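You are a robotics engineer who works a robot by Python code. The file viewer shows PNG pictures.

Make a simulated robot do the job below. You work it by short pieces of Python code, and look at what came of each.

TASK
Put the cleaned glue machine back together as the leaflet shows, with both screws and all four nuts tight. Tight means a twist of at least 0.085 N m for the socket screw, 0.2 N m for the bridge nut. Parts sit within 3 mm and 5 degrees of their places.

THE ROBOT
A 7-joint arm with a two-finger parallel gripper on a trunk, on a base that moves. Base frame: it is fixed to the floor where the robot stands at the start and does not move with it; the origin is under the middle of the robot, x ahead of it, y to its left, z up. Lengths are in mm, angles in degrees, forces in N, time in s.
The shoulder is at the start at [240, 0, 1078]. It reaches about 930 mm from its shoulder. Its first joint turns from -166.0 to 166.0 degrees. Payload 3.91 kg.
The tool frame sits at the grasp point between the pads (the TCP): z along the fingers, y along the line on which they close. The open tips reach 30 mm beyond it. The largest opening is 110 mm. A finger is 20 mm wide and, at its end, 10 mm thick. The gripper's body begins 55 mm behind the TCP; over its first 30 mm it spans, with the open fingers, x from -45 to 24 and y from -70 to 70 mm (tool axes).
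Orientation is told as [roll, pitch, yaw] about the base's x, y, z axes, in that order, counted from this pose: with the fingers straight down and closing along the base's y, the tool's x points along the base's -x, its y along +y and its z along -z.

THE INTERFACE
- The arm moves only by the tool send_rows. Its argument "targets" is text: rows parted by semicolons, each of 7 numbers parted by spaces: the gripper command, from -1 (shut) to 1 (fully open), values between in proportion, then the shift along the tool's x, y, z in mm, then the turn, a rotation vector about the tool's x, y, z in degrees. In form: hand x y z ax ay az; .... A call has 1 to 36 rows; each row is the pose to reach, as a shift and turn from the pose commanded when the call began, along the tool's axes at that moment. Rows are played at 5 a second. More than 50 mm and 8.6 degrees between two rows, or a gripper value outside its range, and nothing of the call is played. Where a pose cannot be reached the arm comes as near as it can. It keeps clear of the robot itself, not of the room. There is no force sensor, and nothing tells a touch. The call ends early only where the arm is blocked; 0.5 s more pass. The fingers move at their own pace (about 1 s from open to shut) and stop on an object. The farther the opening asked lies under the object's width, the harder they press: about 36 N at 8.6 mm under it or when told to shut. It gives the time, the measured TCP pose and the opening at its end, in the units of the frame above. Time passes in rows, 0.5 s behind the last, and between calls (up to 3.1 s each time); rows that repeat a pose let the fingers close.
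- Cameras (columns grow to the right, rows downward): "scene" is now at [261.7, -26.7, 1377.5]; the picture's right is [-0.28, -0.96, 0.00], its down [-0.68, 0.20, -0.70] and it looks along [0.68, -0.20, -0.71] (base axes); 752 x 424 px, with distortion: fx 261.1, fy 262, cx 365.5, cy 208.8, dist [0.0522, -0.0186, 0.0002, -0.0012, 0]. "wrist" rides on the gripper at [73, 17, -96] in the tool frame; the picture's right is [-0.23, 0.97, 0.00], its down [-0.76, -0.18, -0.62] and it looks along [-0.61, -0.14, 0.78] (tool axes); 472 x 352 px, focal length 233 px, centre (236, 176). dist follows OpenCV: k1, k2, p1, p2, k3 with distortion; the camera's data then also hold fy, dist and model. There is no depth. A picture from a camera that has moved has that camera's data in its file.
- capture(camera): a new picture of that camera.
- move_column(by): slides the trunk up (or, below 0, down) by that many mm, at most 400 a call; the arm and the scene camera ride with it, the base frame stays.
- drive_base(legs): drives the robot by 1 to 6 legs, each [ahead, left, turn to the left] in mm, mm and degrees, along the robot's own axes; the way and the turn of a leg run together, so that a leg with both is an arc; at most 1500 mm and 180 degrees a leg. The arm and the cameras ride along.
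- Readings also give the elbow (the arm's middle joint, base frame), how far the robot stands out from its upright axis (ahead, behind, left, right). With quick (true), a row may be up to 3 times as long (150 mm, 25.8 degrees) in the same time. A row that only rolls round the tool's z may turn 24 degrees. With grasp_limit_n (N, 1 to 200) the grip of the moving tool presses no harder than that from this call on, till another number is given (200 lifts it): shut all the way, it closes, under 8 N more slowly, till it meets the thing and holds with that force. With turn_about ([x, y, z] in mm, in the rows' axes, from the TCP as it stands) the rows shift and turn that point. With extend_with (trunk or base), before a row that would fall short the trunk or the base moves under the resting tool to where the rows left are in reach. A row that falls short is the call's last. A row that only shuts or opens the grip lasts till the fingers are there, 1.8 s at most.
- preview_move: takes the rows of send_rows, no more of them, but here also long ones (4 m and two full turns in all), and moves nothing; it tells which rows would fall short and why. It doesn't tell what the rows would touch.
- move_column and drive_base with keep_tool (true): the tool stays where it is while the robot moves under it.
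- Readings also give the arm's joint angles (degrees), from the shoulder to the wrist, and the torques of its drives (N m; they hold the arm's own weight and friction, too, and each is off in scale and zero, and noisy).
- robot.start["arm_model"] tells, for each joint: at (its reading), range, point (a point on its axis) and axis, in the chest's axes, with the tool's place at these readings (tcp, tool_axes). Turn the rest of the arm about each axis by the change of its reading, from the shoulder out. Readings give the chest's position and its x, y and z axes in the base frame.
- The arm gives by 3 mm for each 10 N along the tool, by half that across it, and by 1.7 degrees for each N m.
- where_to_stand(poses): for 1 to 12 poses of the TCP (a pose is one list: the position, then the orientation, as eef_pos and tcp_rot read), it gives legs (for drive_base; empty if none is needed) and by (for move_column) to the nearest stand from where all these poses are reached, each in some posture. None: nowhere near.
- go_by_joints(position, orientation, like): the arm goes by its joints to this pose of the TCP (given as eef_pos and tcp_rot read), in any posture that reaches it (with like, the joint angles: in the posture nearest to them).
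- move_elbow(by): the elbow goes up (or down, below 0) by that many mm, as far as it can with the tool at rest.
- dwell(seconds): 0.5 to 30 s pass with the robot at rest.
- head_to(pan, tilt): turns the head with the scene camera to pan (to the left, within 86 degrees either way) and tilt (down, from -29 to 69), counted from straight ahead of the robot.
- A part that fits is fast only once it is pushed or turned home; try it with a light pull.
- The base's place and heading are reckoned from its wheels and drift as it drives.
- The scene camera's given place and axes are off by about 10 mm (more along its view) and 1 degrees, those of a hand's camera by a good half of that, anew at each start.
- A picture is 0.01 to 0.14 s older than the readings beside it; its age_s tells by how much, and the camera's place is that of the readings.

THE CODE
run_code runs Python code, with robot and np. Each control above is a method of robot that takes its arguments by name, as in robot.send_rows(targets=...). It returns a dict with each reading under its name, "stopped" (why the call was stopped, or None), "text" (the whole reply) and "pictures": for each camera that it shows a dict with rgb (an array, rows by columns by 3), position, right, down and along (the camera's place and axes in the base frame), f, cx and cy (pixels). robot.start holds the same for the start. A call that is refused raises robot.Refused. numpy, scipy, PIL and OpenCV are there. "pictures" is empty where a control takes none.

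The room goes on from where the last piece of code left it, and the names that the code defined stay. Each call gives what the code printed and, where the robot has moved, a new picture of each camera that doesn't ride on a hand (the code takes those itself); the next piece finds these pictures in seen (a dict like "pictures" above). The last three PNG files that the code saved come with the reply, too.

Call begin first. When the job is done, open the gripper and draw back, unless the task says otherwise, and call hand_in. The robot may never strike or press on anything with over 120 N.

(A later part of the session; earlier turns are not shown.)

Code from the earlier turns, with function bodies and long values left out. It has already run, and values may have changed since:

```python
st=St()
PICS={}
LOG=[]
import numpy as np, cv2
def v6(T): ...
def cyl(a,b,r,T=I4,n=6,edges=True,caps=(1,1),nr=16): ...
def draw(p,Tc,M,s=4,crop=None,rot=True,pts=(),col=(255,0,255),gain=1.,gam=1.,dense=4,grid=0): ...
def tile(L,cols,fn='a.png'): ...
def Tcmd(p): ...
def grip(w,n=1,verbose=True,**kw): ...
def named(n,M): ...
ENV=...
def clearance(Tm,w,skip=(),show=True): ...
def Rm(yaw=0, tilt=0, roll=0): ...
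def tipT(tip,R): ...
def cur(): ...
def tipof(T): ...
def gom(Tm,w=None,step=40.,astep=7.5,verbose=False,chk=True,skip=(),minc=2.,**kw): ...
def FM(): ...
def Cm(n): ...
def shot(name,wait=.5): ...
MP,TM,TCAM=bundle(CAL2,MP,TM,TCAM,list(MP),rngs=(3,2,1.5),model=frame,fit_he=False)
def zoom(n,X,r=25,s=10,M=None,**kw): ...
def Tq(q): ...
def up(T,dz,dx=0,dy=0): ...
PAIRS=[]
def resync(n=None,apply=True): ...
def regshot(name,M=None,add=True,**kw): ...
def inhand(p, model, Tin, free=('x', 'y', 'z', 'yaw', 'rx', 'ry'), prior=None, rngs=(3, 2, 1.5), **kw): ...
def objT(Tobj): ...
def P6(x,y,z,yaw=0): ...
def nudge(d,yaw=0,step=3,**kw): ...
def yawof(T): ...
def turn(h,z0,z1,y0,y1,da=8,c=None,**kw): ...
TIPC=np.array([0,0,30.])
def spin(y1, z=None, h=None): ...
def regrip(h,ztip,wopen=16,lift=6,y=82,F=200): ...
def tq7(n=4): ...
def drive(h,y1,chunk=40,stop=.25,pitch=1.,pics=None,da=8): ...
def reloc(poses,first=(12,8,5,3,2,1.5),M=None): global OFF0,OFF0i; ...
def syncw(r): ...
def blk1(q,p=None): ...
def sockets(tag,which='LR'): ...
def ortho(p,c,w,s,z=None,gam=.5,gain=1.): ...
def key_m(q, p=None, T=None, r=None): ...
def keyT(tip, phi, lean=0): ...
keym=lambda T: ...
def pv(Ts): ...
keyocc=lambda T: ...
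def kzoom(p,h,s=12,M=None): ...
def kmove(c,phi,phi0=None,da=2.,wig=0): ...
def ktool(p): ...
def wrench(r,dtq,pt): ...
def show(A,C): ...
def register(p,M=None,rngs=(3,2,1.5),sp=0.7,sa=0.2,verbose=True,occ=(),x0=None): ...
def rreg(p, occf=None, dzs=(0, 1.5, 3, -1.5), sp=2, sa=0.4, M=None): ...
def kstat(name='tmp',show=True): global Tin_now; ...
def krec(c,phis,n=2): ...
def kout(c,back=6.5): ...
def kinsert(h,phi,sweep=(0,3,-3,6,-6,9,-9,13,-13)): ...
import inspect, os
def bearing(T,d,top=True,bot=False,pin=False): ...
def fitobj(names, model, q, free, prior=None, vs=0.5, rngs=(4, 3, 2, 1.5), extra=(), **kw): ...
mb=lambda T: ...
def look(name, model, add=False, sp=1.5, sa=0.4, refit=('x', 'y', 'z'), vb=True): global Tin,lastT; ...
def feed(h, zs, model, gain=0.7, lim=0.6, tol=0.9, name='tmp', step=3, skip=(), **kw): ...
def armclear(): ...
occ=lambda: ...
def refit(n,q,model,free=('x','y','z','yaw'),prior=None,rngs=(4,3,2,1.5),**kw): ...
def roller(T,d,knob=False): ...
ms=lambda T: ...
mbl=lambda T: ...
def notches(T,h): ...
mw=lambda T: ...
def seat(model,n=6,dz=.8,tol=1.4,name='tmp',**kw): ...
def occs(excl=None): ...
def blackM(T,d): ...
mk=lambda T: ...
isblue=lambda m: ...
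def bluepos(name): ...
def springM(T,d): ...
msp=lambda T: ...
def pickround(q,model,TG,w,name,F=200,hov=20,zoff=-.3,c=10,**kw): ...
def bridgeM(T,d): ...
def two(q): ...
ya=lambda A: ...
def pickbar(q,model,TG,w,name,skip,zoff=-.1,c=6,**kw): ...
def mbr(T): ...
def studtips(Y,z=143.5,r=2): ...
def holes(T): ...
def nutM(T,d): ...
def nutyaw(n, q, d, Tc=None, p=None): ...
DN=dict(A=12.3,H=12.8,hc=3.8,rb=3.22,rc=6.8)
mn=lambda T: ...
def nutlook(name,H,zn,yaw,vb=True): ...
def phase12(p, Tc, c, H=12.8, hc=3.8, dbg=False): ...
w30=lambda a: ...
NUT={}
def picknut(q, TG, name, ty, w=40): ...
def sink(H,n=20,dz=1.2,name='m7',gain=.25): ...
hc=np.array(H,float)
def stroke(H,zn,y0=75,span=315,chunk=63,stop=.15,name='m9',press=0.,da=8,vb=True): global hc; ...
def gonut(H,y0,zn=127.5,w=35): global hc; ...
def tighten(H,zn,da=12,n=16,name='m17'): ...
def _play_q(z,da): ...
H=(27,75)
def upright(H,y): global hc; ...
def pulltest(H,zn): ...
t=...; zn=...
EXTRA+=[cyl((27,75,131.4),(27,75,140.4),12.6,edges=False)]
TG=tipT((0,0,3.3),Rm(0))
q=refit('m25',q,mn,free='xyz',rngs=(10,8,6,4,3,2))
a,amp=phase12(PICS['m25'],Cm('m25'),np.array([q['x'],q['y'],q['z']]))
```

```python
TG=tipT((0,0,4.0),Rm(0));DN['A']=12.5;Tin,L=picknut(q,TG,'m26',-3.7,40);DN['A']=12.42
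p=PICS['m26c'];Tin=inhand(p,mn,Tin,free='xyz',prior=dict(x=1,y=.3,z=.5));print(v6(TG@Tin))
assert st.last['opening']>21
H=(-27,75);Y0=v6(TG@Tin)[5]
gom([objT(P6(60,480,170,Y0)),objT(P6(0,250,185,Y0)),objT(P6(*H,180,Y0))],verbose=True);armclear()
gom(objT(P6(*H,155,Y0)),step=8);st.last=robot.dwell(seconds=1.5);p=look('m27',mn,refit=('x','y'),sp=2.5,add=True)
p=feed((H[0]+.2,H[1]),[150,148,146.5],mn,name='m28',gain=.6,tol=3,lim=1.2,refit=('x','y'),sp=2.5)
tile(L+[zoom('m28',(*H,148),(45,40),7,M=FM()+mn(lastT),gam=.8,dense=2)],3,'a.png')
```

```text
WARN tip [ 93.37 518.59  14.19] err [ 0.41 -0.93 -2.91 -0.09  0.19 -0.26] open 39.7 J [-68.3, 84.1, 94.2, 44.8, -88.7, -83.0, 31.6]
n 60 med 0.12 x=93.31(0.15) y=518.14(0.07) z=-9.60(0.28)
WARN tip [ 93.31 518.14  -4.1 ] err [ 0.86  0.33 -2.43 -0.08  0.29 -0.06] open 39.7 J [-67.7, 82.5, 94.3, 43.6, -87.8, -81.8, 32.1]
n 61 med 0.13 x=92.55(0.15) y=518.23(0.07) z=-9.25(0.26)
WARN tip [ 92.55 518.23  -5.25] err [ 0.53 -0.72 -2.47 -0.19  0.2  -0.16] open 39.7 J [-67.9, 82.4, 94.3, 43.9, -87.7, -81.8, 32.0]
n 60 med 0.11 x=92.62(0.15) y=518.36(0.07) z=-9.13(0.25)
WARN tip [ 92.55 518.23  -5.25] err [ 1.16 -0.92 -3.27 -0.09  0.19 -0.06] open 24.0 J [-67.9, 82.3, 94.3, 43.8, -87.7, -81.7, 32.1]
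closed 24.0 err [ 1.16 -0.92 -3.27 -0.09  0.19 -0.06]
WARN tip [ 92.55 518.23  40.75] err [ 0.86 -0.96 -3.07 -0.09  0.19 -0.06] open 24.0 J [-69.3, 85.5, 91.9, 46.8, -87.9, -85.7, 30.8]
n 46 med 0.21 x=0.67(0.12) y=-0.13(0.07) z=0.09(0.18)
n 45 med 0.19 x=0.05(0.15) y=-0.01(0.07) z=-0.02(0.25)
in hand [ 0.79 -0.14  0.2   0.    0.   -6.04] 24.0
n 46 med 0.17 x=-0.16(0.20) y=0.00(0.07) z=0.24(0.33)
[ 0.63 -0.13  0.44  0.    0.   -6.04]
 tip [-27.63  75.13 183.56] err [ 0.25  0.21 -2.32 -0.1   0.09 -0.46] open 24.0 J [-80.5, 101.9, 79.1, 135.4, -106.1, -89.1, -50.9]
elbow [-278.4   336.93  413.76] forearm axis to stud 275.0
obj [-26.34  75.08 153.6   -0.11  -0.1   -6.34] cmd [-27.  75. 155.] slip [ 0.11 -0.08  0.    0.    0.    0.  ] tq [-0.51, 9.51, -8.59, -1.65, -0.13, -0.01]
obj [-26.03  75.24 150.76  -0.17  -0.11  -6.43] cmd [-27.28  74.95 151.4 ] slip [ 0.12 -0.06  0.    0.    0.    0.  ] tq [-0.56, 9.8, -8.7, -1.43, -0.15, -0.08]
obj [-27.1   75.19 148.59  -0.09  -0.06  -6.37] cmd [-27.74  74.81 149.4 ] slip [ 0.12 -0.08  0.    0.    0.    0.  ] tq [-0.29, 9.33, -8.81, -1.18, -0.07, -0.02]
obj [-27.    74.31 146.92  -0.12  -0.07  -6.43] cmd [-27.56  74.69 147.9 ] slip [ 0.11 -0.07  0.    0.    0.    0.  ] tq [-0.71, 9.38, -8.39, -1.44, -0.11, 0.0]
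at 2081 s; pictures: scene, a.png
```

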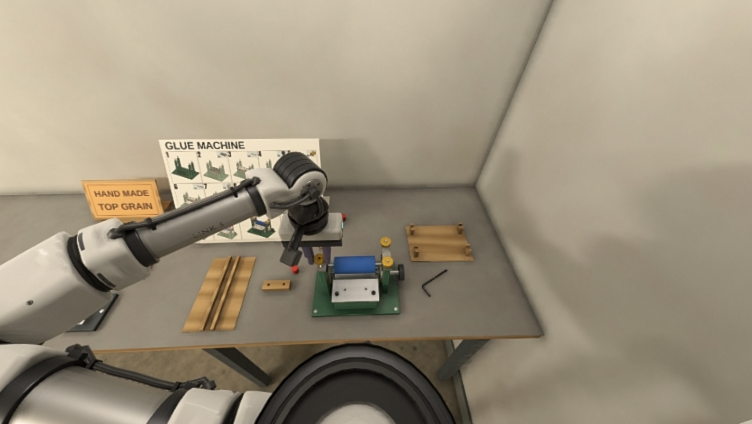

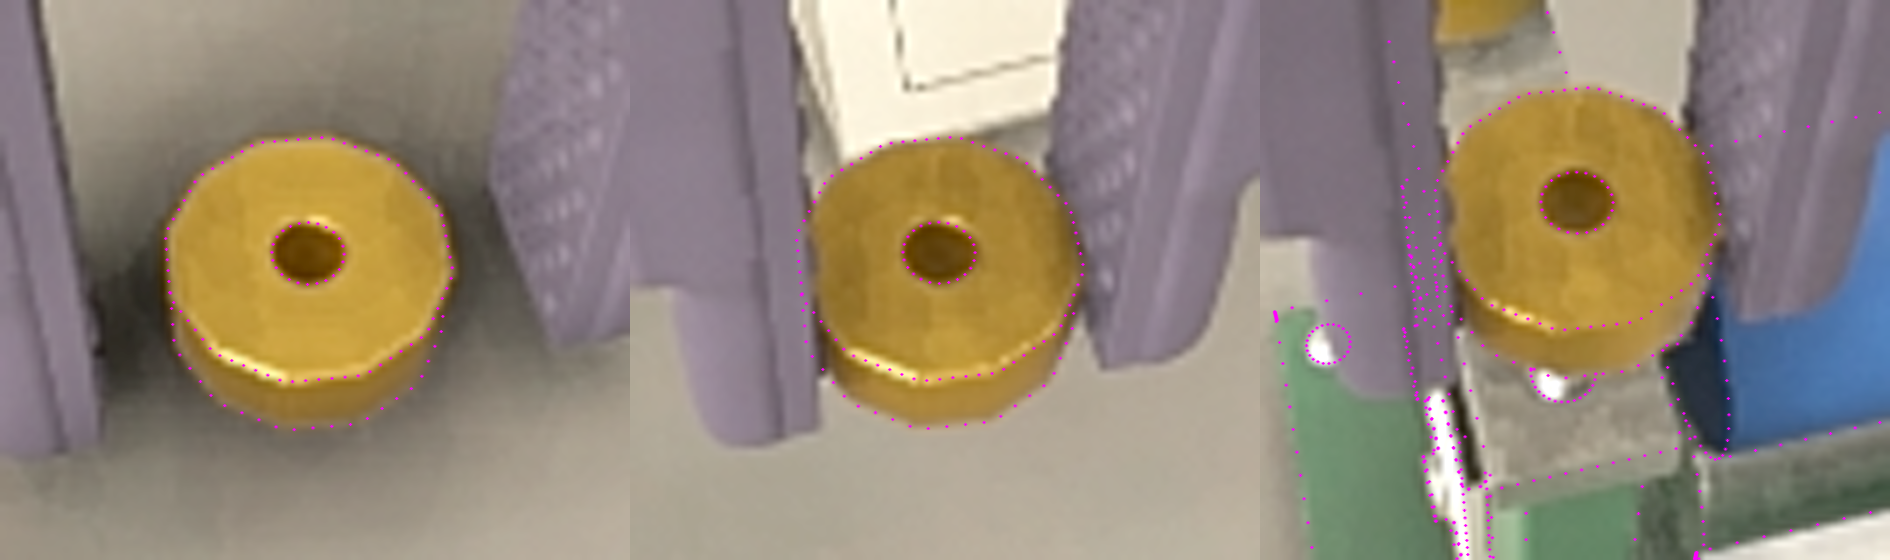

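```python
p=feed((H[0]+.2,H[1]),[145.5],mn,name='m28',gain=.55,tol=3,lim=.8,refit=('x','y'),sp=2.5)
p=sink((H[0]+.2,H[1]),name='m29')
```

```text
obj [-26.93  74.4  145.3   -0.12  -0.08  -6.46] cmd [-27.45  75.07 146.48] slip [ 0.1  -0.07  0.    0.    0.    0.  ] tq [-0.61, 9.66, -8.61, -1.43, -0.09, -0.03]
obj [-26.71  75.37 144.23  -0.12   0.01  -6.46] cmd [-27.42  75.22 145.28] slip [ 0.11 -0.11  0.    0.    0.    0.  ] tq [-0.4, 9.84, -8.61, -1.14, -0.11, -0.01]
obj [-26.85  74.29 143.08  -0.08  -0.03  -6.44] cmd [-27.44  75.13 144.08] slip [ 0.07 -0.07  0.    0.    0.    0.  ] tq [-0.78, 9.6, -8.64, -1.3, -0.09, -0.03]
obj [-26.54  75.07 141.82  -0.14  -0.05  -6.44] cmd [-27.43  75.31 142.88] slip [ 0.06 -0.11  0.    0.    0.    0.  ] tq [-0.49, 9.59, -8.41, -1.33, -0.12, -0.06]
obj [-26.57  74.97 140.82  -0.07  -0.06  -6.36] cmd [-27.5   75.29 141.68] slip [ 0.05 -0.1   0.    0.    0.    0.  ] tq [-0.72, 9.75, -8.33, -1.06, -0.23, -0.14]
obj [-26.57  75.01 139.49  -0.12  -0.11  -6.4 ] cmd [-27.51  75.29 140.48] slip [ 0.03 -0.1   0.    0.    0.    0.  ] tq [-0.66, 9.69, -8.29, -1.23, -0.16, -0.07]
obj [-26.63  75.04 138.52  -0.09  -0.07  -6.34] cmd [-27.53  75.29 139.28] slip [ 0.05 -0.09  0.    0.    0.    0.  ] tq [-0.49, 9.64, -8.56, -1.11, -0.11, -0.01]
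obj [-26.6   75.11 137.    -0.07  -0.04  -6.33] cmd [-27.55  75.29 138.08] slip [ 0.03 -0.04  0.    0.    0.    0.  ] tq [-0.55, 9.73, -8.62, -1.35, -0.14, -0.04]
obj [-26.5   75.03 135.84  -0.06  -0.03  -6.36] cmd [-27.56  75.28 136.88] slip [ 0.03 -0.06  0.    0.    0.    0.  ] tq [-0.52, 9.54, -8.48, -1.12, -0.05, -0.03]
obj [-26.39  75.07 134.7   -0.08  -0.02  -6.4 ] cmd [-27.59  75.28 135.68] slip [ 0.05 -0.05  0.    0.    0.    0.  ] tq [-0.67, 9.51, -8.66, -0.98, -0.04, -0.04]
obj [-26.51  74.74 133.83  -0.11  -0.16  -6.41] cmd [-27.62  75.27 134.48] slip [ 0.05 -0.08  0.    0.    0.    0.  ] tq [-1.28, 9.14, -7.52, -0.35, -0.5, -0.74]
at 2092 s; pictures: scene
```

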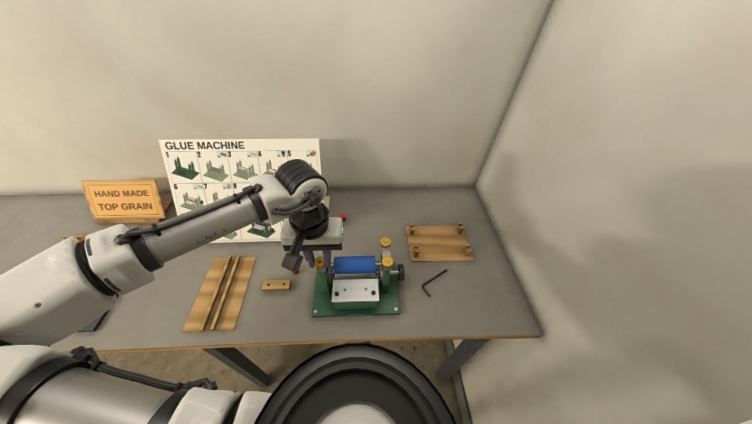

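```python
nudge([.5,-.1,0],minc=.3);p=look('m29',mn,refit=('x','y'),sp=2.5)
p=sink((H[0]+.5,H[1]),name='m29',n=6)
assert lastT[2,3]<133.2
upright(H,0)
zn,t=stroke(H,132.3,y0=75,span=270,chunk=67.5,press=1.5);pulltest(H,zn)
```

```text
obj [-26.76  74.67 133.74  -0.04  -0.07  -6.34] cmd [-27.12  75.17 134.48] slip [ 0.05 -0.09  0.    0.    0.    0.  ] tq [-0.77, 9.88, -8.3, -1.35, -0.1, -0.17]
obj [-26.57  74.89 132.45  -0.11  -0.08  -6.4 ] cmd [-27.1   75.2  133.68] slip [ 0.15 -0.    0.    0.    0.    0.  ] tq [-0.56, 9.74, -8.63, -1.09, -0.23, -0.04]
obj [-26.48  74.69 131.53  -0.01  -0.03  -6.33] cmd [-27.09  75.21 132.88] slip [0.18 0.01 0.   0.   0.   0.  ] tq [-0.73, 9.5, -8.36, -0.89, -0.2, -0.1]
obj [-26.41  74.7  131.47  -0.02  -0.04  -6.36] cmd [-27.09  75.23 132.08] slip [0.18 0.01 0.   0.   0.   0.  ] tq [-0.61, 9.66, -8.44, -0.69, -0.2, -0.08]
obj [-25.98  74.69 130.8   -0.05  -0.02  -6.44] cmd [-27.1   75.26 131.28] slip [0.16 0.03 0.   0.   0.   0.  ] tq [-0.68, 9.43, -7.67, -0.55, -0.35, -0.2]
obj [-26.05  74.65 130.83  -0.02  -0.06  -6.42] cmd [-27.14  75.28 130.48] slip [0.16 0.02 0.   0.   0.   0.  ] tq [-0.6, 9.15, -7.11, -0.65, -0.18, -0.14]
   nut z 132.13 dyaw -7.1 tip [-26.17  74.82 137.87] cmd [-27.  75. 139.]
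   nut z 132.29 dyaw 1.1 tip [-26.54  74.97 138.48] cmd [-27.  75. 139.]
   nut z 132.38 dyaw 3.1 tip [-26.54  75.07 139.08] cmd [-27.  75. 139.]
offset [ 0.63 -0.35 -0.52 -0.02  0.07  0.07] 8
applied [ 0.63 -0.35 -0.52 -0.02  0.07  0.07]
nut z 133.15 rel 6.2 tip err [ 0.61  1.11 -1.44] w 24.0 [(8, 0.07, -6.75, 24.0), (-60, 0.05, -6.52, 24.0), (-128, -0.01, -7.43, 23.9), (-195, 0.03, -7.79, 23.9)] J7 141.6
   nut z 130.85 dyaw 6.5 tip [-27.26  75.18 135.3 ] cmd [-27.24  74.56 136.37]
2 [-0.35, 10.23, -10.62, -0.34, 0.13, 0.15, 0.07]
   nut z 130.91 dyaw 6.7 tip [-27.23  75.16 135.39] cmd [-27.24  74.56 137.57]
3.2 [-0.25, 10.22, -12.24, -0.84, 0.25, 0.22, 0.04]
   nut z 130.88 dyaw 6.9 tip [-27.28  75.15 135.3 ] cmd [-27.24  74.56 135.17]
0.8 [-0.26, 10.41, -9.86, -0.22, 0.15, 0.19, 0.02]
at 2120 s; pictures: scene
```

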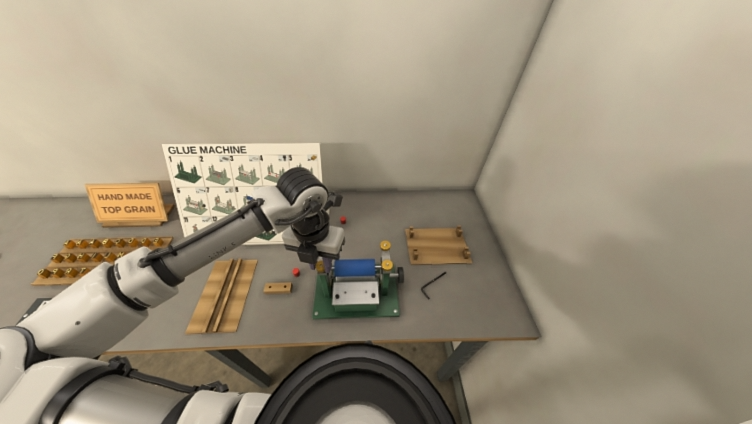

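```python
zn=131.3
for k in range(7):
    zn,t=stroke(H,zn,y0=104,span=270,chunk=67.5 if zn>129.7 else 30,stop=.15)
    if t>.15: break
print(zn,t,st.yaw)
```

```text
nut z 131.53 rel 9.8 tip err [-0.4   0.16  0.08] w 22.7 [(36, -0.02, -7.89, 22.7), (-31, 0.04, -7.83, 22.7), (-98, 0.07, -8.39, 22.7), (-166, 0.07, -10.99, 22.7)] J7 112.7
nut z 130.78 rel 7.9 tip err [-0.19 -0.04  0.21] w 22.6 [(36, 0.07, -8.12, 22.6), (-31, 0.04, -9.33, 22.6), (-98, 0.03, -9.25, 22.6), (-166, 0.09, -10.44, 22.6)] J7 112.8
nut z 129.98 rel 7.8 tip err [ 0.31 -0.47  0.27] w 22.7 [(36, 0.06, -8.64, 22.7), (-31, 0.06, -10.41, 22.7), (-98, 0.03, -10.0, 22.7), (-166, 0.05, -10.15, 22.7)] J7 112.7
nut z 129.37 rel 7.7 tip err [-0.28  0.12 -0.02] w 22.9 WARN tip [-27.02  74.65 132.34] err [ 1.19  0.12 -1.19 -0.08 -0.1  -0.56] open 22.9 J [-79.1, 86.2, 87.0, 137.3, -89.5, -94.8, 23.0]
[(74, 0.02, -8.37, 22.9), (44, 0.07, -7.74, 22.9), (14, 0.07, -7.95, 22.9), (-16, 0.09, -7.88, 22.9), (-46, 0.04, -7.77, 22.9), (-76, 0.1, -7.96, 22.9), (-106, 0.05, -8.17, 22.9), (-136, -0.04, -7.77, 22.9), (-166, 0.04, -8.65, 22.9)] J7 112.7
nut z 128.65 rel 7.4 tip err [-0.11 -0.41  0.38] w 22.9 WARN tip [-26.97  74.81 131.46] err [-0.11 -0.29 -0.01 -0.37 -0.18  0.64] open 22.6 J [-79.2, 87.4, 86.1, 137.2, -91.1, -94.2, 22.2]
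[(74, 0.03, -7.7, 22.9), (44, 0.04, -6.76, 22.9), (14, 0.09, -6.42, 22.9), (-16, 0.12, -6.65, 22.9), (-46, 0.13, -6.23, 22.6), (-76, 0.16, -6.67, 22.6)] J7 22.2
128.0992109937072 0.16 -76
at 2219 s; pictures: scene
```

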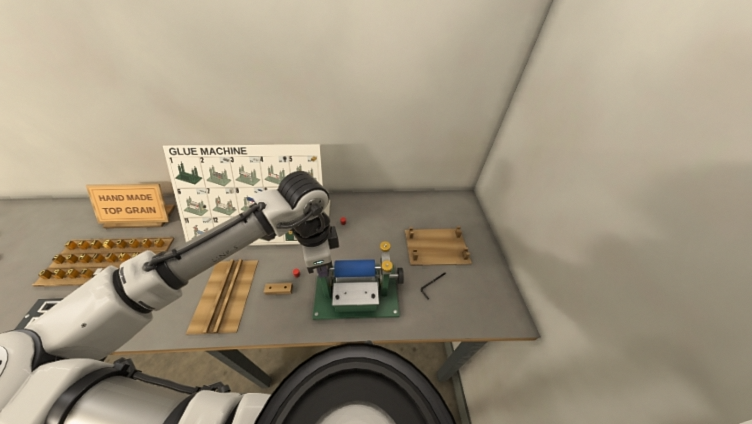

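```python
tm,slip=tighten(H,127.9)
def letgo(H,slip):
    grip(35,2,False);p,q=nutlook('m17',H,127.6,st.yaw,vb=False);a,_=phase12(p,Cm(p),np.array([*H,q['z']]))
    f=st.yaw+slip;f+=min((w30(a-f-7.5),w30(a-f+7.5)),key=abs);NUT[H]=dict(z=q['z'],flat=f,vis=a);print(H,NUT[H])
letgo(H,slip)
ENV['nutLF']=named('nutLF',[cyl((-27,75,127),(-27,75,141),13)]);EXTRA+=[cyl((-27,75,131.2),(-27,75,140.2),12.6,edges=False)]
H=(27,75);gonut(H,NUT[H]['flat']+90,127.9);tm,slip=tighten(H,127.8);letgo(H,slip)
```

```text
yaw -88 t0 0.24 slip 1.6 w 22.6 lag 0.34 J3 -4.65
yaw -100 t0 0.26 slip 1.4 w 22.6 lag 0.54 J3 -5.36
yaw -112 t0 0.25 slip 1.2 w 22.7 lag 0.54 J3 -5.53
yaw -124 t0 0.29 slip 1.3 w 22.7 lag 0.64 J3 -5.29
yaw -136 t0 0.35 slip 1.1 w 22.7 lag 0.74 J3 -4.89
yaw -148 t0 0.36 slip 2.0 w 23.0 lag 0.74 J3 -5.54
yaw -160 t0 0.29 slip 11.5 w 24.3 lag 0.54 J3 -5.7
(-27, 75) {'z': 127.32455575365627, 'flat': np.float64(-146.5181602419537), 'vis': np.float64(10.981839758046306)}
   nut z 128.30 dyaw 6.7 tip [ 26.54  75.03 145.24] cmd [ 27.  75. 145.]
   nut z 128.34 dyaw 7.8 tip [ 27.03  75.15 132.12] cmd [ 27.32  74.98 131.9 ]
vis -5.430183324787301 rel 7.569816675212699 w 23.0
yaw 35 t0 0.19 slip 1.0 w 23.0 lag 0.34 J3 -9.36
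yaw 23 t0 0.17 slip -0.7 w 23.0 lag 0.04 J3 -10.55
yaw 11 t0 0.16 slip 1.5 w 23.0 lag 0.04 J3 -10.68
yaw -1 t0 0.32 slip 1.6 w 23.0 lag 0.44 J3 -11.96
yaw -13 t0 0.27 slip 1.9 w 23.0 lag 0.74 J3 -12.23
yaw -25 t0 0.36 slip 2.3 w 23.0 lag 0.44 J3 -11.11
yaw -37 t0 0.39 slip 3.5 w 23.1 lag 0.64 J3 -10.18
yaw -49 t0 0.39 slip 4.3 w 23.1 lag 0.84 J3 -10.63
yaw -61 t0 0.32 slip 9.6 w 23.8 lag 0.74 J3 -10.65
(27, 75) {'z': 128.15165108814628, 'flat': np.float64(-50.453096823765165), 'vis': np.float64(-12.953096823765165)}
at 2247 s; pictures: scene
```

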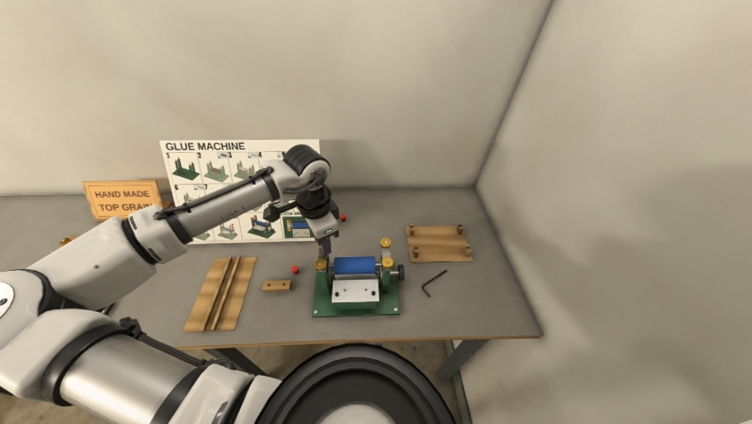

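```python
NUT[(-27,-75)]['flat']=-159.;NUT[(27,-75)]['flat']=-4.5
for H in[(-27,75),(-27,-75),(27,-75),(27,75)]:
    print('=====',H);old=dict(NUT[H]);y0=old['flat']+45*np.ceil((0-old['flat'])/45)
    gonut(H,y0,127.7);tm,slip=tighten(H,127.7,da=6,n=8);letgo(H,slip);print('peak',tm,'nut moved',w30(NUT[H]['vis']-old['vis']))
```

```text
===== (-27, 75)
   nut z 128.50 dyaw 5.0 tip [-27.46  75.35 145.44] cmd [-27.  75. 145.]
   nut z 128.33 dyaw 6.3 tip [-27.44  75.47 131.81] cmd [-26.68  74.75 131.7 ]
vis 10.90655098548746 rel 7.424711227441154 w 22.8
yaw 27 t0 0.37 slip 3.6 w 22.8 lag 0.96 J3 -7.83
yaw 21 t0 0.41 slip 3.2 w 23.2 lag 0.96 J3 -8.04
yaw 15 t0 0.38 slip 7.1 w 23.1 lag 0.76 J3 -8.71
(-27, 75) {'z': 128.11516525527287, 'flat': np.float64(22.12573784404382), 'vis': np.float64(-0.37426215595618295)}
peak 0.41 nut moved -11.356101914002489
===== (-27, -75)
   nut z 129.01 dyaw -5.1 tip [-27.57 -74.44 146.56] cmd [-27. -75. 145.]
   nut z 129.18 dyaw -7.6 tip [-26.51 -75.31 132.65] cmd [-26.6  -75.39 131.7 ]
vis 13.963838046516486 rel -7.036161953483514 w 22.5
yaw 15 t0 0.41 slip 1.7 w 23.2 lag 0.64 J3 -7.96
yaw 9 t0 0.36 slip 10.5 w 24.0 lag 0.74 J3 -8.31
(-27, -75) {'z': 128.06538236507407, 'flat': np.float64(18.756305167862223), 'vis': np.float64(11.256305167862223)}
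peak 0.41 nut moved -2.2053419777637338
===== (27, -75)
   nut z 128.05 dyaw -6.4 tip [ 27.03 -74.25 145.15] cmd [ 27. -75. 145.]
   nut z 127.99 dyaw -6.5 tip [ 26.64 -75.67 132.41] cmd [ 26.98 -75.53 131.7 ]
vis 3.7015450529120955 rel -6.7984549470879045 w 23.0
yaw 34 t0 0.43 slip 5.2 w 23.3 lag 0.84 J3 -9.27
yaw 28 t0 0.33 slip 10.3 w 23.7 lag 0.64 J3 -9.26
(27, -75) {'z': 128.45467358646604, 'flat': np.float64(39.14607408548924), 'vis': np.float64(1.6460740854892393)}
peak 0.43 nut moved -1.3370434851568334
===== (27, 75)
   nut z 127.92 dyaw 6.4 tip [ 26.03  75.16 144.93] cmd [ 27.  75. 145.]
   nut z 128.05 dyaw 6.3 tip [ 27.43  75.32 131.81] cmd [ 27.68  74.89 131.7 ]
vis -13.537315536587428 rel 6.915781287177737 w 22.7
yaw 34 t0 0.37 slip 3.9 w 22.8 lag 0.89 J3 -8.72
yaw 28 t0 0.35 slip 9.2 w 23.6 lag 0.59 J3 -9.55
(27, 75) {'z': 127.96922518537893, 'flat': np.float64(36.428529025604604), 'vis': np.float64(13.928529025604607)}
peak 0.37 nut moved -3.118374150630231
at 2290 s; pictures: scene
```

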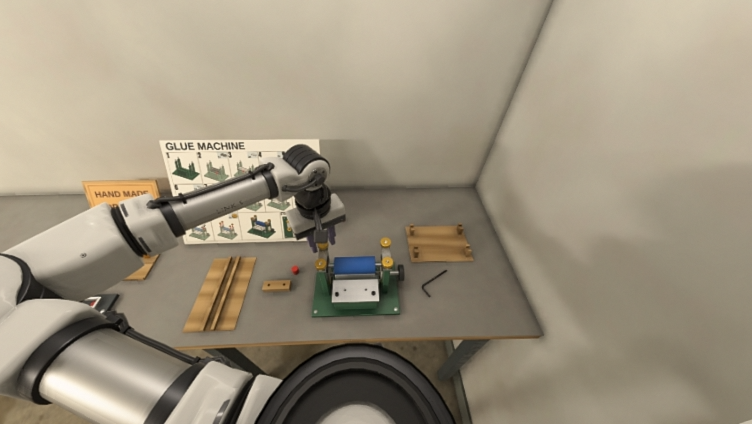

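```python
gom(up(cur(),55),step=12,chk=False)
print(len(LOG));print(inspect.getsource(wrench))
names=[k for k,v in globals().items() if callable(v) and getattr(v,'__module__',None)==gom.__module__ and hasattr(v,'__code__')]
print([(k,globals()[k].__code__.co_filename) for k in names])
import linecache
ks=sorted([k for k in linecache.cache if k.startswith('code')],key=lambda s:int(s[4:]));print(ks[:3],ks[-3:],len(ks))
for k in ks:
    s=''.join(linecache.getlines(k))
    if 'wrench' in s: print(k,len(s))
```

```text
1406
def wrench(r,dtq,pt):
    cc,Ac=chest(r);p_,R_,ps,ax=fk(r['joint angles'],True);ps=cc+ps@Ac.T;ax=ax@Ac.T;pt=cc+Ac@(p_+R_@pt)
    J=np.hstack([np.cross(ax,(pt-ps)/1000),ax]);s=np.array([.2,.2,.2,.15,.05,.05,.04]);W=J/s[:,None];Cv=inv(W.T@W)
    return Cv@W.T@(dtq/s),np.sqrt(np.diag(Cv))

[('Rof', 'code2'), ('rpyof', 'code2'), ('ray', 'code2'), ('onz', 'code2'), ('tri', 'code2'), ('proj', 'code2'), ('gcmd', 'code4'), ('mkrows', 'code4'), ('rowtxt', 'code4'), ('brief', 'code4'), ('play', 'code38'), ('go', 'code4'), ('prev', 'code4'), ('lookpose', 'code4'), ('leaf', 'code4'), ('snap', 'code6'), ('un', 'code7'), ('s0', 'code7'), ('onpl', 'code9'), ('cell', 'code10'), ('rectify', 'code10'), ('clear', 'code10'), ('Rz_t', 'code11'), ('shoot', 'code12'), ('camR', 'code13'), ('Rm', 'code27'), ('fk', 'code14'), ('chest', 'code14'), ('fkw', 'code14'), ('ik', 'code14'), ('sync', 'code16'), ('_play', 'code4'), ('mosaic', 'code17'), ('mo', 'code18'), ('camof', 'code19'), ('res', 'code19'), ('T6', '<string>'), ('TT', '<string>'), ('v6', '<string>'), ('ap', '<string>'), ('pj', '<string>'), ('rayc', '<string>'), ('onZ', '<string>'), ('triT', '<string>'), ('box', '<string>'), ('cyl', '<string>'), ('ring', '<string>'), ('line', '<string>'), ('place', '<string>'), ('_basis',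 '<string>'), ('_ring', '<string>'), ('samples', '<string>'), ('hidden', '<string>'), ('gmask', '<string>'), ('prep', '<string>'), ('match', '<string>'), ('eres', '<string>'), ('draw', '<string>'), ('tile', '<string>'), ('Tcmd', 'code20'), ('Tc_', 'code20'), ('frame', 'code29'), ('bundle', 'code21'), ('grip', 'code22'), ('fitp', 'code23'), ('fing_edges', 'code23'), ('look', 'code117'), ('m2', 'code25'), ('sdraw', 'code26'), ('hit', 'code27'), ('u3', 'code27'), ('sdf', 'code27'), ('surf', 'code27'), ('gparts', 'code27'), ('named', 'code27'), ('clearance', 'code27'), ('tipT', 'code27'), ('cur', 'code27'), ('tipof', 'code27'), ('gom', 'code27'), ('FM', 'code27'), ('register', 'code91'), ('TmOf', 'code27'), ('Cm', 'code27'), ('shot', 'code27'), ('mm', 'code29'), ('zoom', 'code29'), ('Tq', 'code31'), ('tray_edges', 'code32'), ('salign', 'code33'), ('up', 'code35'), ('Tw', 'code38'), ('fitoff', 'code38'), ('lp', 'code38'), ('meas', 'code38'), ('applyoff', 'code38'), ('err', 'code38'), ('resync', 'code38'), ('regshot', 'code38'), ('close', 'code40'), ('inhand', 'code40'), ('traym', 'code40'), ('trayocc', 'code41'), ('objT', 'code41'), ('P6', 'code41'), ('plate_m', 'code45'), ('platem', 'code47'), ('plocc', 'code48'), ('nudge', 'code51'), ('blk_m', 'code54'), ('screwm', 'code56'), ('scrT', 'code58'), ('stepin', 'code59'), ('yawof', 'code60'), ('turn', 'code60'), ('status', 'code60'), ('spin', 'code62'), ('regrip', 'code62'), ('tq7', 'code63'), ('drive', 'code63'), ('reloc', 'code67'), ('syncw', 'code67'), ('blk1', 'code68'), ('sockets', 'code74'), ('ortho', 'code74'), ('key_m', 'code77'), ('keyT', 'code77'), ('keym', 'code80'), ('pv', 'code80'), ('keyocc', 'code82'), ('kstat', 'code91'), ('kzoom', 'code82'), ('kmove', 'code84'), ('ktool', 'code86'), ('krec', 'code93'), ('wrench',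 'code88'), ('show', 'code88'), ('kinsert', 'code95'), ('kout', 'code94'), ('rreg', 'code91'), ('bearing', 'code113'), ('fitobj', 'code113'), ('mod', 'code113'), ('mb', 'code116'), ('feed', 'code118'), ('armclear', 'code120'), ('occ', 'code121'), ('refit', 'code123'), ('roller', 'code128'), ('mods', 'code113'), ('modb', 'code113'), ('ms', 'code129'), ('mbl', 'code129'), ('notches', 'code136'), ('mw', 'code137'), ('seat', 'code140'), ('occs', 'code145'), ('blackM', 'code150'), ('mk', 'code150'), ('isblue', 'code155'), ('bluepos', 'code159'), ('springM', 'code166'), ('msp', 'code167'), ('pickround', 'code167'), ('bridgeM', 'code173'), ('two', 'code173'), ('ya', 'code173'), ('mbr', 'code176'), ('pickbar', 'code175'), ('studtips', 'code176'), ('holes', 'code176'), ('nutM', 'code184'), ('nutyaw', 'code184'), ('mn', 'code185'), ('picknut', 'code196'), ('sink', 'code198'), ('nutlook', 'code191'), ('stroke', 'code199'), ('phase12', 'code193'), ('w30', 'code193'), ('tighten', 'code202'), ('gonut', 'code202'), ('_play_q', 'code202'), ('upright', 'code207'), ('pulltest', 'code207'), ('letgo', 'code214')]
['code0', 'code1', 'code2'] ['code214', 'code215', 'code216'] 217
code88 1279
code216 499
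at 2291 s; pictures: scene
```

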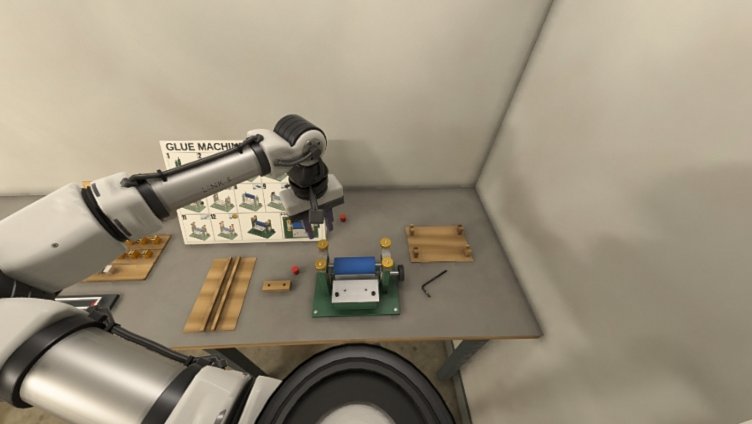

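```python
for nm in ['A','B','C','A2','A3','A4','B4']:
    v=globals().get(nm)
    if not isinstance(v,list): 
        print(nm,type(v)); continue
    print(nm,len(v))
    for r in v[:40]:
        if isinstance(r,dict) and 'ph' in r:
            print('  ph',round(float(r['ph']),1),'lag',round(float(r['lag']),2),'d',np.round(r['d'],2),'tq',np.round(np.mean(r['tq'],0),2),'t',r['r']['t'] if 'r' in r else None, 'slip',np.round(r.get('slip',[0]),1))
```

```text
A 2
B 2
C 10
  ph -64.5 lag 0.03 d [-0.29 -1.05  0.7 ] tq [-0.59 11.58 -8.72  0.9  -0.45 -1.52  0.06] t 704.7 slip [ 0.1  0.  -0.1  0.5  0.2 -0.2]
  ph -65.0 lag 0.01 d [-0.07 -0.57  0.55] tq [-0.31 11.42 -8.3   0.83 -0.45 -1.51  0.03] t 705.6 slip [ 0.1  0.1 -0.1  0.5  0.2 -0.2]
  ph -65.5 lag -0.0 d [ 0.09 -0.88  0.58] tq [-0.26 11.51 -8.47  0.44 -0.46 -1.54  0.06] t 706.5 slip [ 0.1  0.1 -0.1  0.6  0.2 -0.2]
  ph -66.0 lag 0.0 d [-0.57 -0.69  0.35] tq [-0.12 11.58 -8.29  0.52 -0.46 -1.52  0.04] t 707.4 slip [ 0.1  0.1 -0.1  0.9  0.2 -0.3]
  ph -66.5 lag 0.0 d [-0.36 -1.    0.31] tq [-0.32 11.64 -8.26  0.53 -0.46 -1.52  0.05] t 708.3 slip [ 0.1  0.1 -0.1  0.7  0.2 -0.3]
  ph -67.0 lag 0.02 d [-0.2  -0.66  0.58] tq [-0.59 11.54 -8.3   0.66 -0.54 -1.5   0.04] t 709.5 slip [ 0.1  0.1 -0.   0.5  0.3 -0.3]
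  ph -67.5 lag -0.0 d [-0.03 -1.11  0.55] tq [-0.81 11.71 -8.5   0.55 -0.56 -1.44  0.05] t 710.3 slip [ 0.1  0.1 -0.1  0.7  0.3 -0.2]
  ph -68.0 lag -0.02 d [ 0.08 -1.27  0.63] tq [-0.82 11.76 -8.33  0.4  -0.55 -1.48  0.06] t 711.1 slip [ 0.1  0.1 -0.1  0.5  0.3 -0.3]
  ph -68.5 lag -0.02 d [-0.66 -0.93  0.42] tq [-0.3  11.78 -8.22  0.47 -0.54 -1.53  0.04] t 711.9 slip [ 0.1  0.1 -0.1  0.7  0.2 -0.3]
  ph -69.0 lag -0.03 d [-0.45 -1.29  0.39] tq [-0.37 11.98 -8.1   0.62 -0.53 -1.46  0.03] t 712.8 slip [ 0.1  0.1 -0.1  0.7  0.2 -0.3]
A2 11
  ph -1.0 lag -0.39 d [-0.16 -0.67  1.49] tq [-0.72  8.55 -6.82  3.64  0.74 -0.2  -0.04] t 748.2 slip [ 0.   0.4 -0.   0.3  0.2 -0.5]
  ph -3.0 lag -0.58 d [ 0.57 -0.7   1.44] tq [-0.66  7.9  -5.89  4.    0.56 -0.02 -0.06] t 749.4 slip [ 0.1  0.4  0.   0.2  0.2 -0.6]
  ph -5.0 lag -0.68 d [ 1.01 -0.74  1.53] tq [-0.48  8.36 -6.35  3.94  0.36 -0.22 -0.04] t 750.8 slip [ 0.1  0.3  0.  -0.   0.1 -0.4]
  ph -7.0 lag -0.85 d [ 1.35 -0.81  1.5 ] tq [-0.38  8.25 -5.68  4.53  0.38 -0.11  0.01] t 752.1 slip [ 0.3  0.4 -0.2  1.8 -0.1 -0.6]
  ph -9.0 lag -0.57 d [ 1.44 -0.83  1.54] tq [-0.45  8.84 -5.49  4.9   0.64  0.24 -0.04] t 753.2 slip [ 0.2  0.3 -0.3  2.  -0.3 -0.4]
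  ph -11.0 lag -0.4 d [ 1.74 -0.87  1.62] tq [-0.49  8.68 -5.58  4.36  0.61  0.   -0.02] t 754.4 slip [ 0.   0.2 -0.2  1.6 -0.5 -0.3]
  ph -13.0 lag -0.7 d [ 1.03 -0.83  1.44] tq [-0.68  8.93 -5.3   4.44  0.32 -0.18 -0.02] t 755.8 slip [ 0.1  0.3 -0.3  1.8 -0.  -0.5]
  ph -15.0 lag -0.37 d [ 1.33 -1.06  1.55] tq [-0.22  8.82 -5.81  4.51  0.53  0.06 -0.03] t 757.2 slip [ 0.2  0.3 -0.4  2.4 -0.1 -0.4]
  ph -17.0 lag -0.37 d [ 1.29 -1.07  1.51] tq [-0.4   8.73 -5.06  4.36  0.29 -0.08 -0.01] t 758.6 slip [ 0.3  0.4 -0.3  2.3  0.2 -0.6]
  ph -19.0 lag -0.42 d [ 1.1  -1.06  1.41] tq [-0.38  8.7  -5.49  4.66  0.48  0.16 -0.06] t 760.2 slip [ 0.3  0.4 -0.3  2.6  0.2 -0.7]
  ph -21.0 lag -0.55 d [ 1.22 -1.11  1.5 ] tq [-0.48  8.92 -5.38  4.08  0.18  0.08  0.  ] t 761.5 slip [ 0.3  0.3 -0.3  2.4  0.2 -0.6]
A3 12
  ph 2.0 lag 0.06 d [-1.13 -1.07  2.67] tq [-0.88  8.9  -6.3   3.32  0.32 -0.21 -0.12] t 785.6 slip [ 0.1  0.4 -0.   0.3  0.1 -0.6]
  ph -2.0 lag 0.17 d [-1.44 -1.17  2.96] tq [-1.25  9.07 -6.    3.   -0.04 -0.57 -0.08] t 787.4 slip [ 0.1  0.4 -0.   0.4  0.1 -0.5]
  ph -6.0 lag -0.5 d [-0.19 -0.96  3.24] tq [-1.85  9.63 -5.72  2.94  0.04 -0.78  0.  ] t 789.1 slip [ 0.4  0.1 -0.1  1.7  0.  -0.4]
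  ph -10.0 lag -0.2 d [ 0.24 -1.09  3.17] tq [-2.04  9.24 -4.81  2.92  0.06 -0.76  0.  ] t 790.7 slip [ 0.3  0.1 -0.1  1.4  0.1 -0.3]
  ph -14.0 lag -0.46 d [ 1.01 -1.36  2.92] tq [-1.9   9.58 -5.07  2.5  -0.11 -0.57 -0.02] t 792.3 slip [ 0.4  0.1 -0.1  1.2  0.2 -0.3]
  ph -18.0 lag -0.17 d [ 1.15 -1.61  2.75] tq [-2.01  9.88 -4.56  2.57 -0.2  -0.26 -0.04] t 793.8 slip [ 0.4  0.2 -0.1  1.3  0.2 -0.3]
  ph -22.0 lag -0.26 d [ 1.6  -2.03  2.45] tq [-1.92  9.86 -5.06  2.58 -0.07 -0.26 -0.04] t 795.5 slip [ 0.4  0.2 -0.1  1.2  0.2 -0.4]
  ph -26.0 lag -0.43 d [ 1.56 -2.25  2.49] tq [-1.8   9.95 -5.86  2.88  0.16 -0.42 -0.04] t 797.1 slip [ 0.4  0.3 -0.1  0.9  0.2 -0.4]
  ph -30.0 lag -0.24 d [ 1.6 -2.6  2.3] tq [-1.78 10.1  -4.52  2.3  -0.2   0.16 -0.09] t 798.8 slip [ 0.4  0.5 -0.1  0.5  0.1 -0.7]
  ph -34.0 lag -0.54 d [ 1.91 -3.    2.44] tq [-2.34  9.99 -5.14  1.31 -0.36 -0.32 -0.03] t 800.6 slip [ 0.3  0.3 -0.1  0.2  0.1 -0.3]
  ph -38.0 lag -0.48 d [ 1.71 -3.2   2.44] tq [-2.47 10.38 -4.74  1.13 -0.32 -0.2  -0.04] t 802.4 slip [ 0.3  0.2 -0.2  0.5  0.3 -0.3]
  ph -42.0 lag -0.36 d [ 2.05 -4.    2.04] tq [-1.92 10.87 -4.24  1.16 -0.04 -0.32 -0.08] t 804.1 slip [ 0.4  0.2 -0.2  0.7  0.2 -0.4]
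A4 3
  ph -42.5 lag -0.41 d [ 1.79 -3.68  2.16] tq [-1.87 10.96 -4.7   1.34  0.04 -0.29 -0.04] t 805.1 slip [ 0.4  0.2 -0.1  1.   0.2 -0.4]
  ph -43.0 lag -0.45 d [ 1.9  -3.86  2.11] tq [-1.85 11.2  -5.12  0.4  -0.3  -0.17 -0.06] t 806.1 slip [ 0.4  0.2 -0.2  0.8  0.3 -0.4]
  ph -43.5 lag -0.46 d [ 1.9  -3.8   2.34] tq [-2.52 11.05 -4.72  0.52 -0.24 -0.26  0.01] t 807.1 slip [ 0.4  0.1 -0.1  0.6  0.3 -0.3]
B4 6
  ph -42.0 lag -0.59 d [ 1.28 -3.35  2.01] tq [-1.66 10.36 -6.64  1.1  -0.44 -0.72 -0.04] t 808.3 slip [ 0.3  0.4 -0.2  1.3  0.2 -0.6]
  ph -40.0 lag -0.38 d [ 0.31 -2.23  2.35] tq [-1.18 10.64 -7.18  1.27 -0.4  -0.63 -0.06] t 809.6 slip [ 0.3  0.5 -0.3  1.3 -0.  -0.5]
  ph -38.0 lag -0.34 d [ 0.03 -1.91  2.32] tq [-1.2  10.06 -6.82  0.78 -0.44 -0.66 -0.11] t 810.9 slip [ 0.3  0.6 -0.3  1.8  0.1 -0.8]
  ph -36.0 lag -0.29 d [ 0.01 -1.82  2.26] tq [-0.84 10.03 -6.97  1.29 -0.32 -0.82 -0.07] t 812.1 slip [ 0.3  0.7 -0.3  1.7  0.1 -0.9]
  ph -34.0 lag -0.78 d [ 0.17 -1.87  2.02] tq [-1.34  9.69 -5.98  0.88 -0.52 -0.39 -0.12] t 813.2 slip [ 0.2  0.8 -0.3  1.7  0.1 -0.8]
  ph -32.0 lag -0.45 d [ 0.13 -1.8   2.29] tq [-1.12  9.27 -7.03  1.52 -0.5  -0.87 -0.02] t 814.4 slip [ 0.3  0.7 -0.2  1.5  0.  -0.9]
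at 2291 s; pictures: none, as the robot has not moved
```

```python
print(tipof(cur()), st.last['elbow'], st.last['opening'])
```

```text
[ 27.46  74.73 186.03] [588.3, 223.6, 1244.4] 34.5
at 2291 s; pictures: none, as the robot has not moved
```

```python
gom(up(cur(),25),verbose=True)
gom(tipT((10,0,200),Rm(0)),w=90,verbose=True)
p=regshot('fin0',sp=1.5)
from PIL import Image
Image.fromarray(p['rgb']).resize((1416,1056),Image.LANCZOS).save('a.png')
tile([draw(p,Cm(p),FM(),3)],1,'b.png')
```

```text
tip [ 27.46  74.73 211.03] err [ 0.15 -1.13  0.32 -0.37  0.08 -0.11] open 34.5 J [-73.8, 105.8, 79.9, 124.9, -108.8, -88.7, -75.1]
 tip [ 10.   0. 200.] err [-0.88  1.27 -0.82 -0.1  -0.01 -0.36] open 90.8 J [-65.0, 103.9, 79.3, 130.5, -107.4, -88.9, -61.6]
reg n 420 med 0.24 dtip [-1.02  0.74 -0.41] drot [-0.07 -0.02 -0.19] sd [0.21 0.2  0.15]
at 2294 s; pictures: scene, a.png, b.png
```

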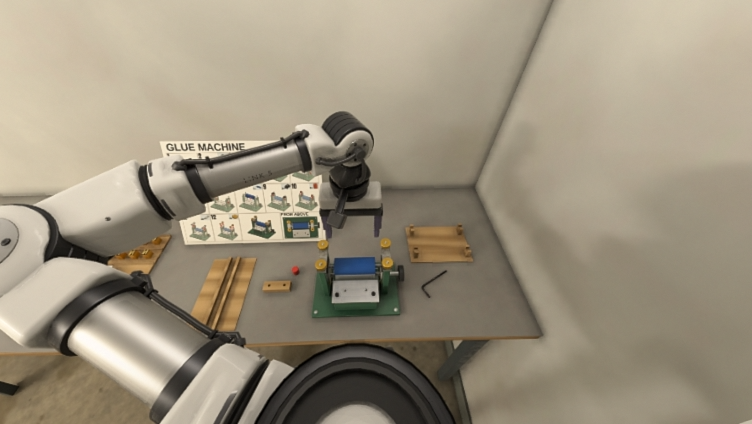

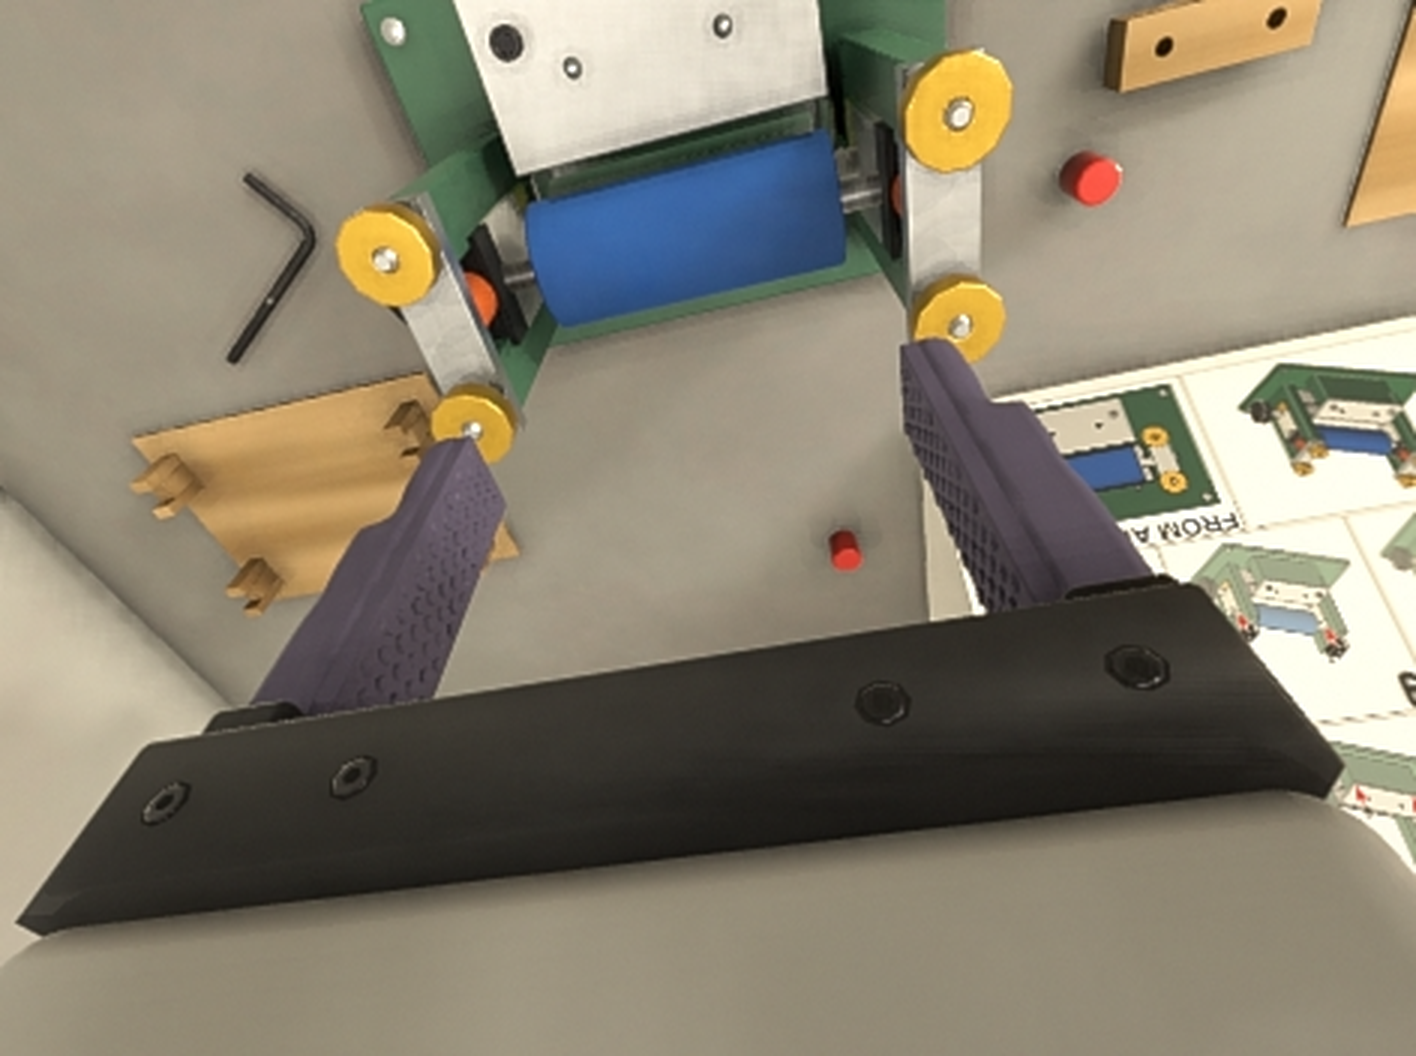

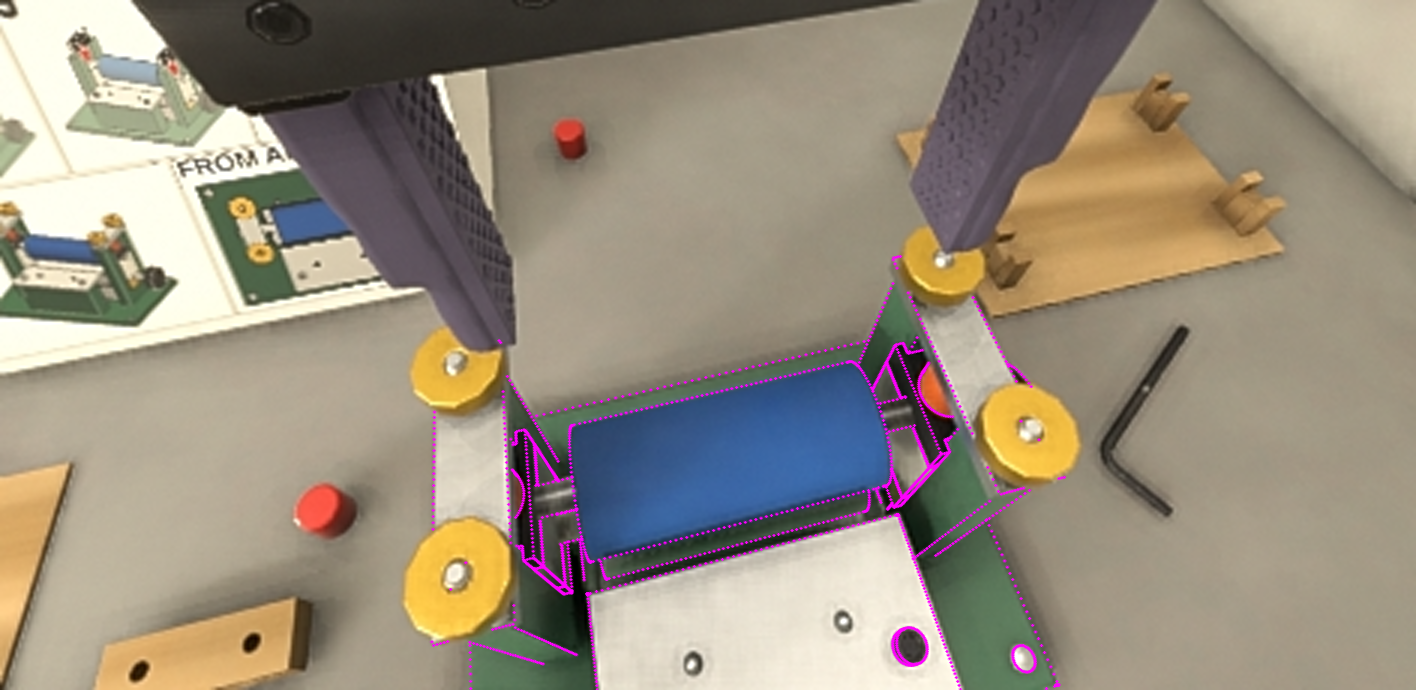

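```python
q=bluepos('fin1');print(q)
a=robot.start['pictures']['scene']['rgb'];b=seen['scene']['rgb']
Image.fromarray(a).resize((1504,848),Image.LANCZOS).save('a.png')
Image.fromarray(b[120:360,60:520]).resize((1840,960),Image.LANCZOS).save('b.png')
print([k for k in PICS.keys()][:80])
```

```text
reg n 395 med 0.23 dtip [-0.92  0.77 -0.34] drot [-0.07  0.01 -0.2 ] sd [0.21 0.2  0.15]
n 35 med 0.15 x=0.25(0.13) y=0.60(0.13) z=82.48(0.26)
{'x': 0.24720864379513346, 'y': 0.6039624074468196, 'z': 82.47953417650704, 'yaw': 0, 'rx': 0}
['L0', 'L1', 'cell40', 'cell30', 'cell20', 'cell10', 'cell11', 'cell21', 'cell31', 'cell41', 'cell32', 'cell22', 'cell12', 'cell02', 'cell01', 'cell00', 'o0', 'c0', 'c1', 'c2', 'c3', 'c4', 'd0', 'd1', 'd2', 'd3', 'd4', 'd5', 'f110', 'f80', 'f50', 'f25', 'f10', 'f0', 's0', 's1', 's2', 's3', 's4', 's5', 's6', 's7', 'e6', 'e7', 'e8', 'e4', 'e3', 'e5', 'e2', 'e0', 'e1', 't0', 't1', 't2', 't3', 't4', 't5', 't6', 't7', 't8', 't9', 't10', 't11', 't12', 't13', 'p0', 'p1', 'p2', 'p3', 'p4', 'p5', 'p6', 'p7', 'p8', 'p9', 'p10', 'p11', 'p12', 'p13', 'p14']
at 2294 s; pictures: scene, a.png, b.png
```

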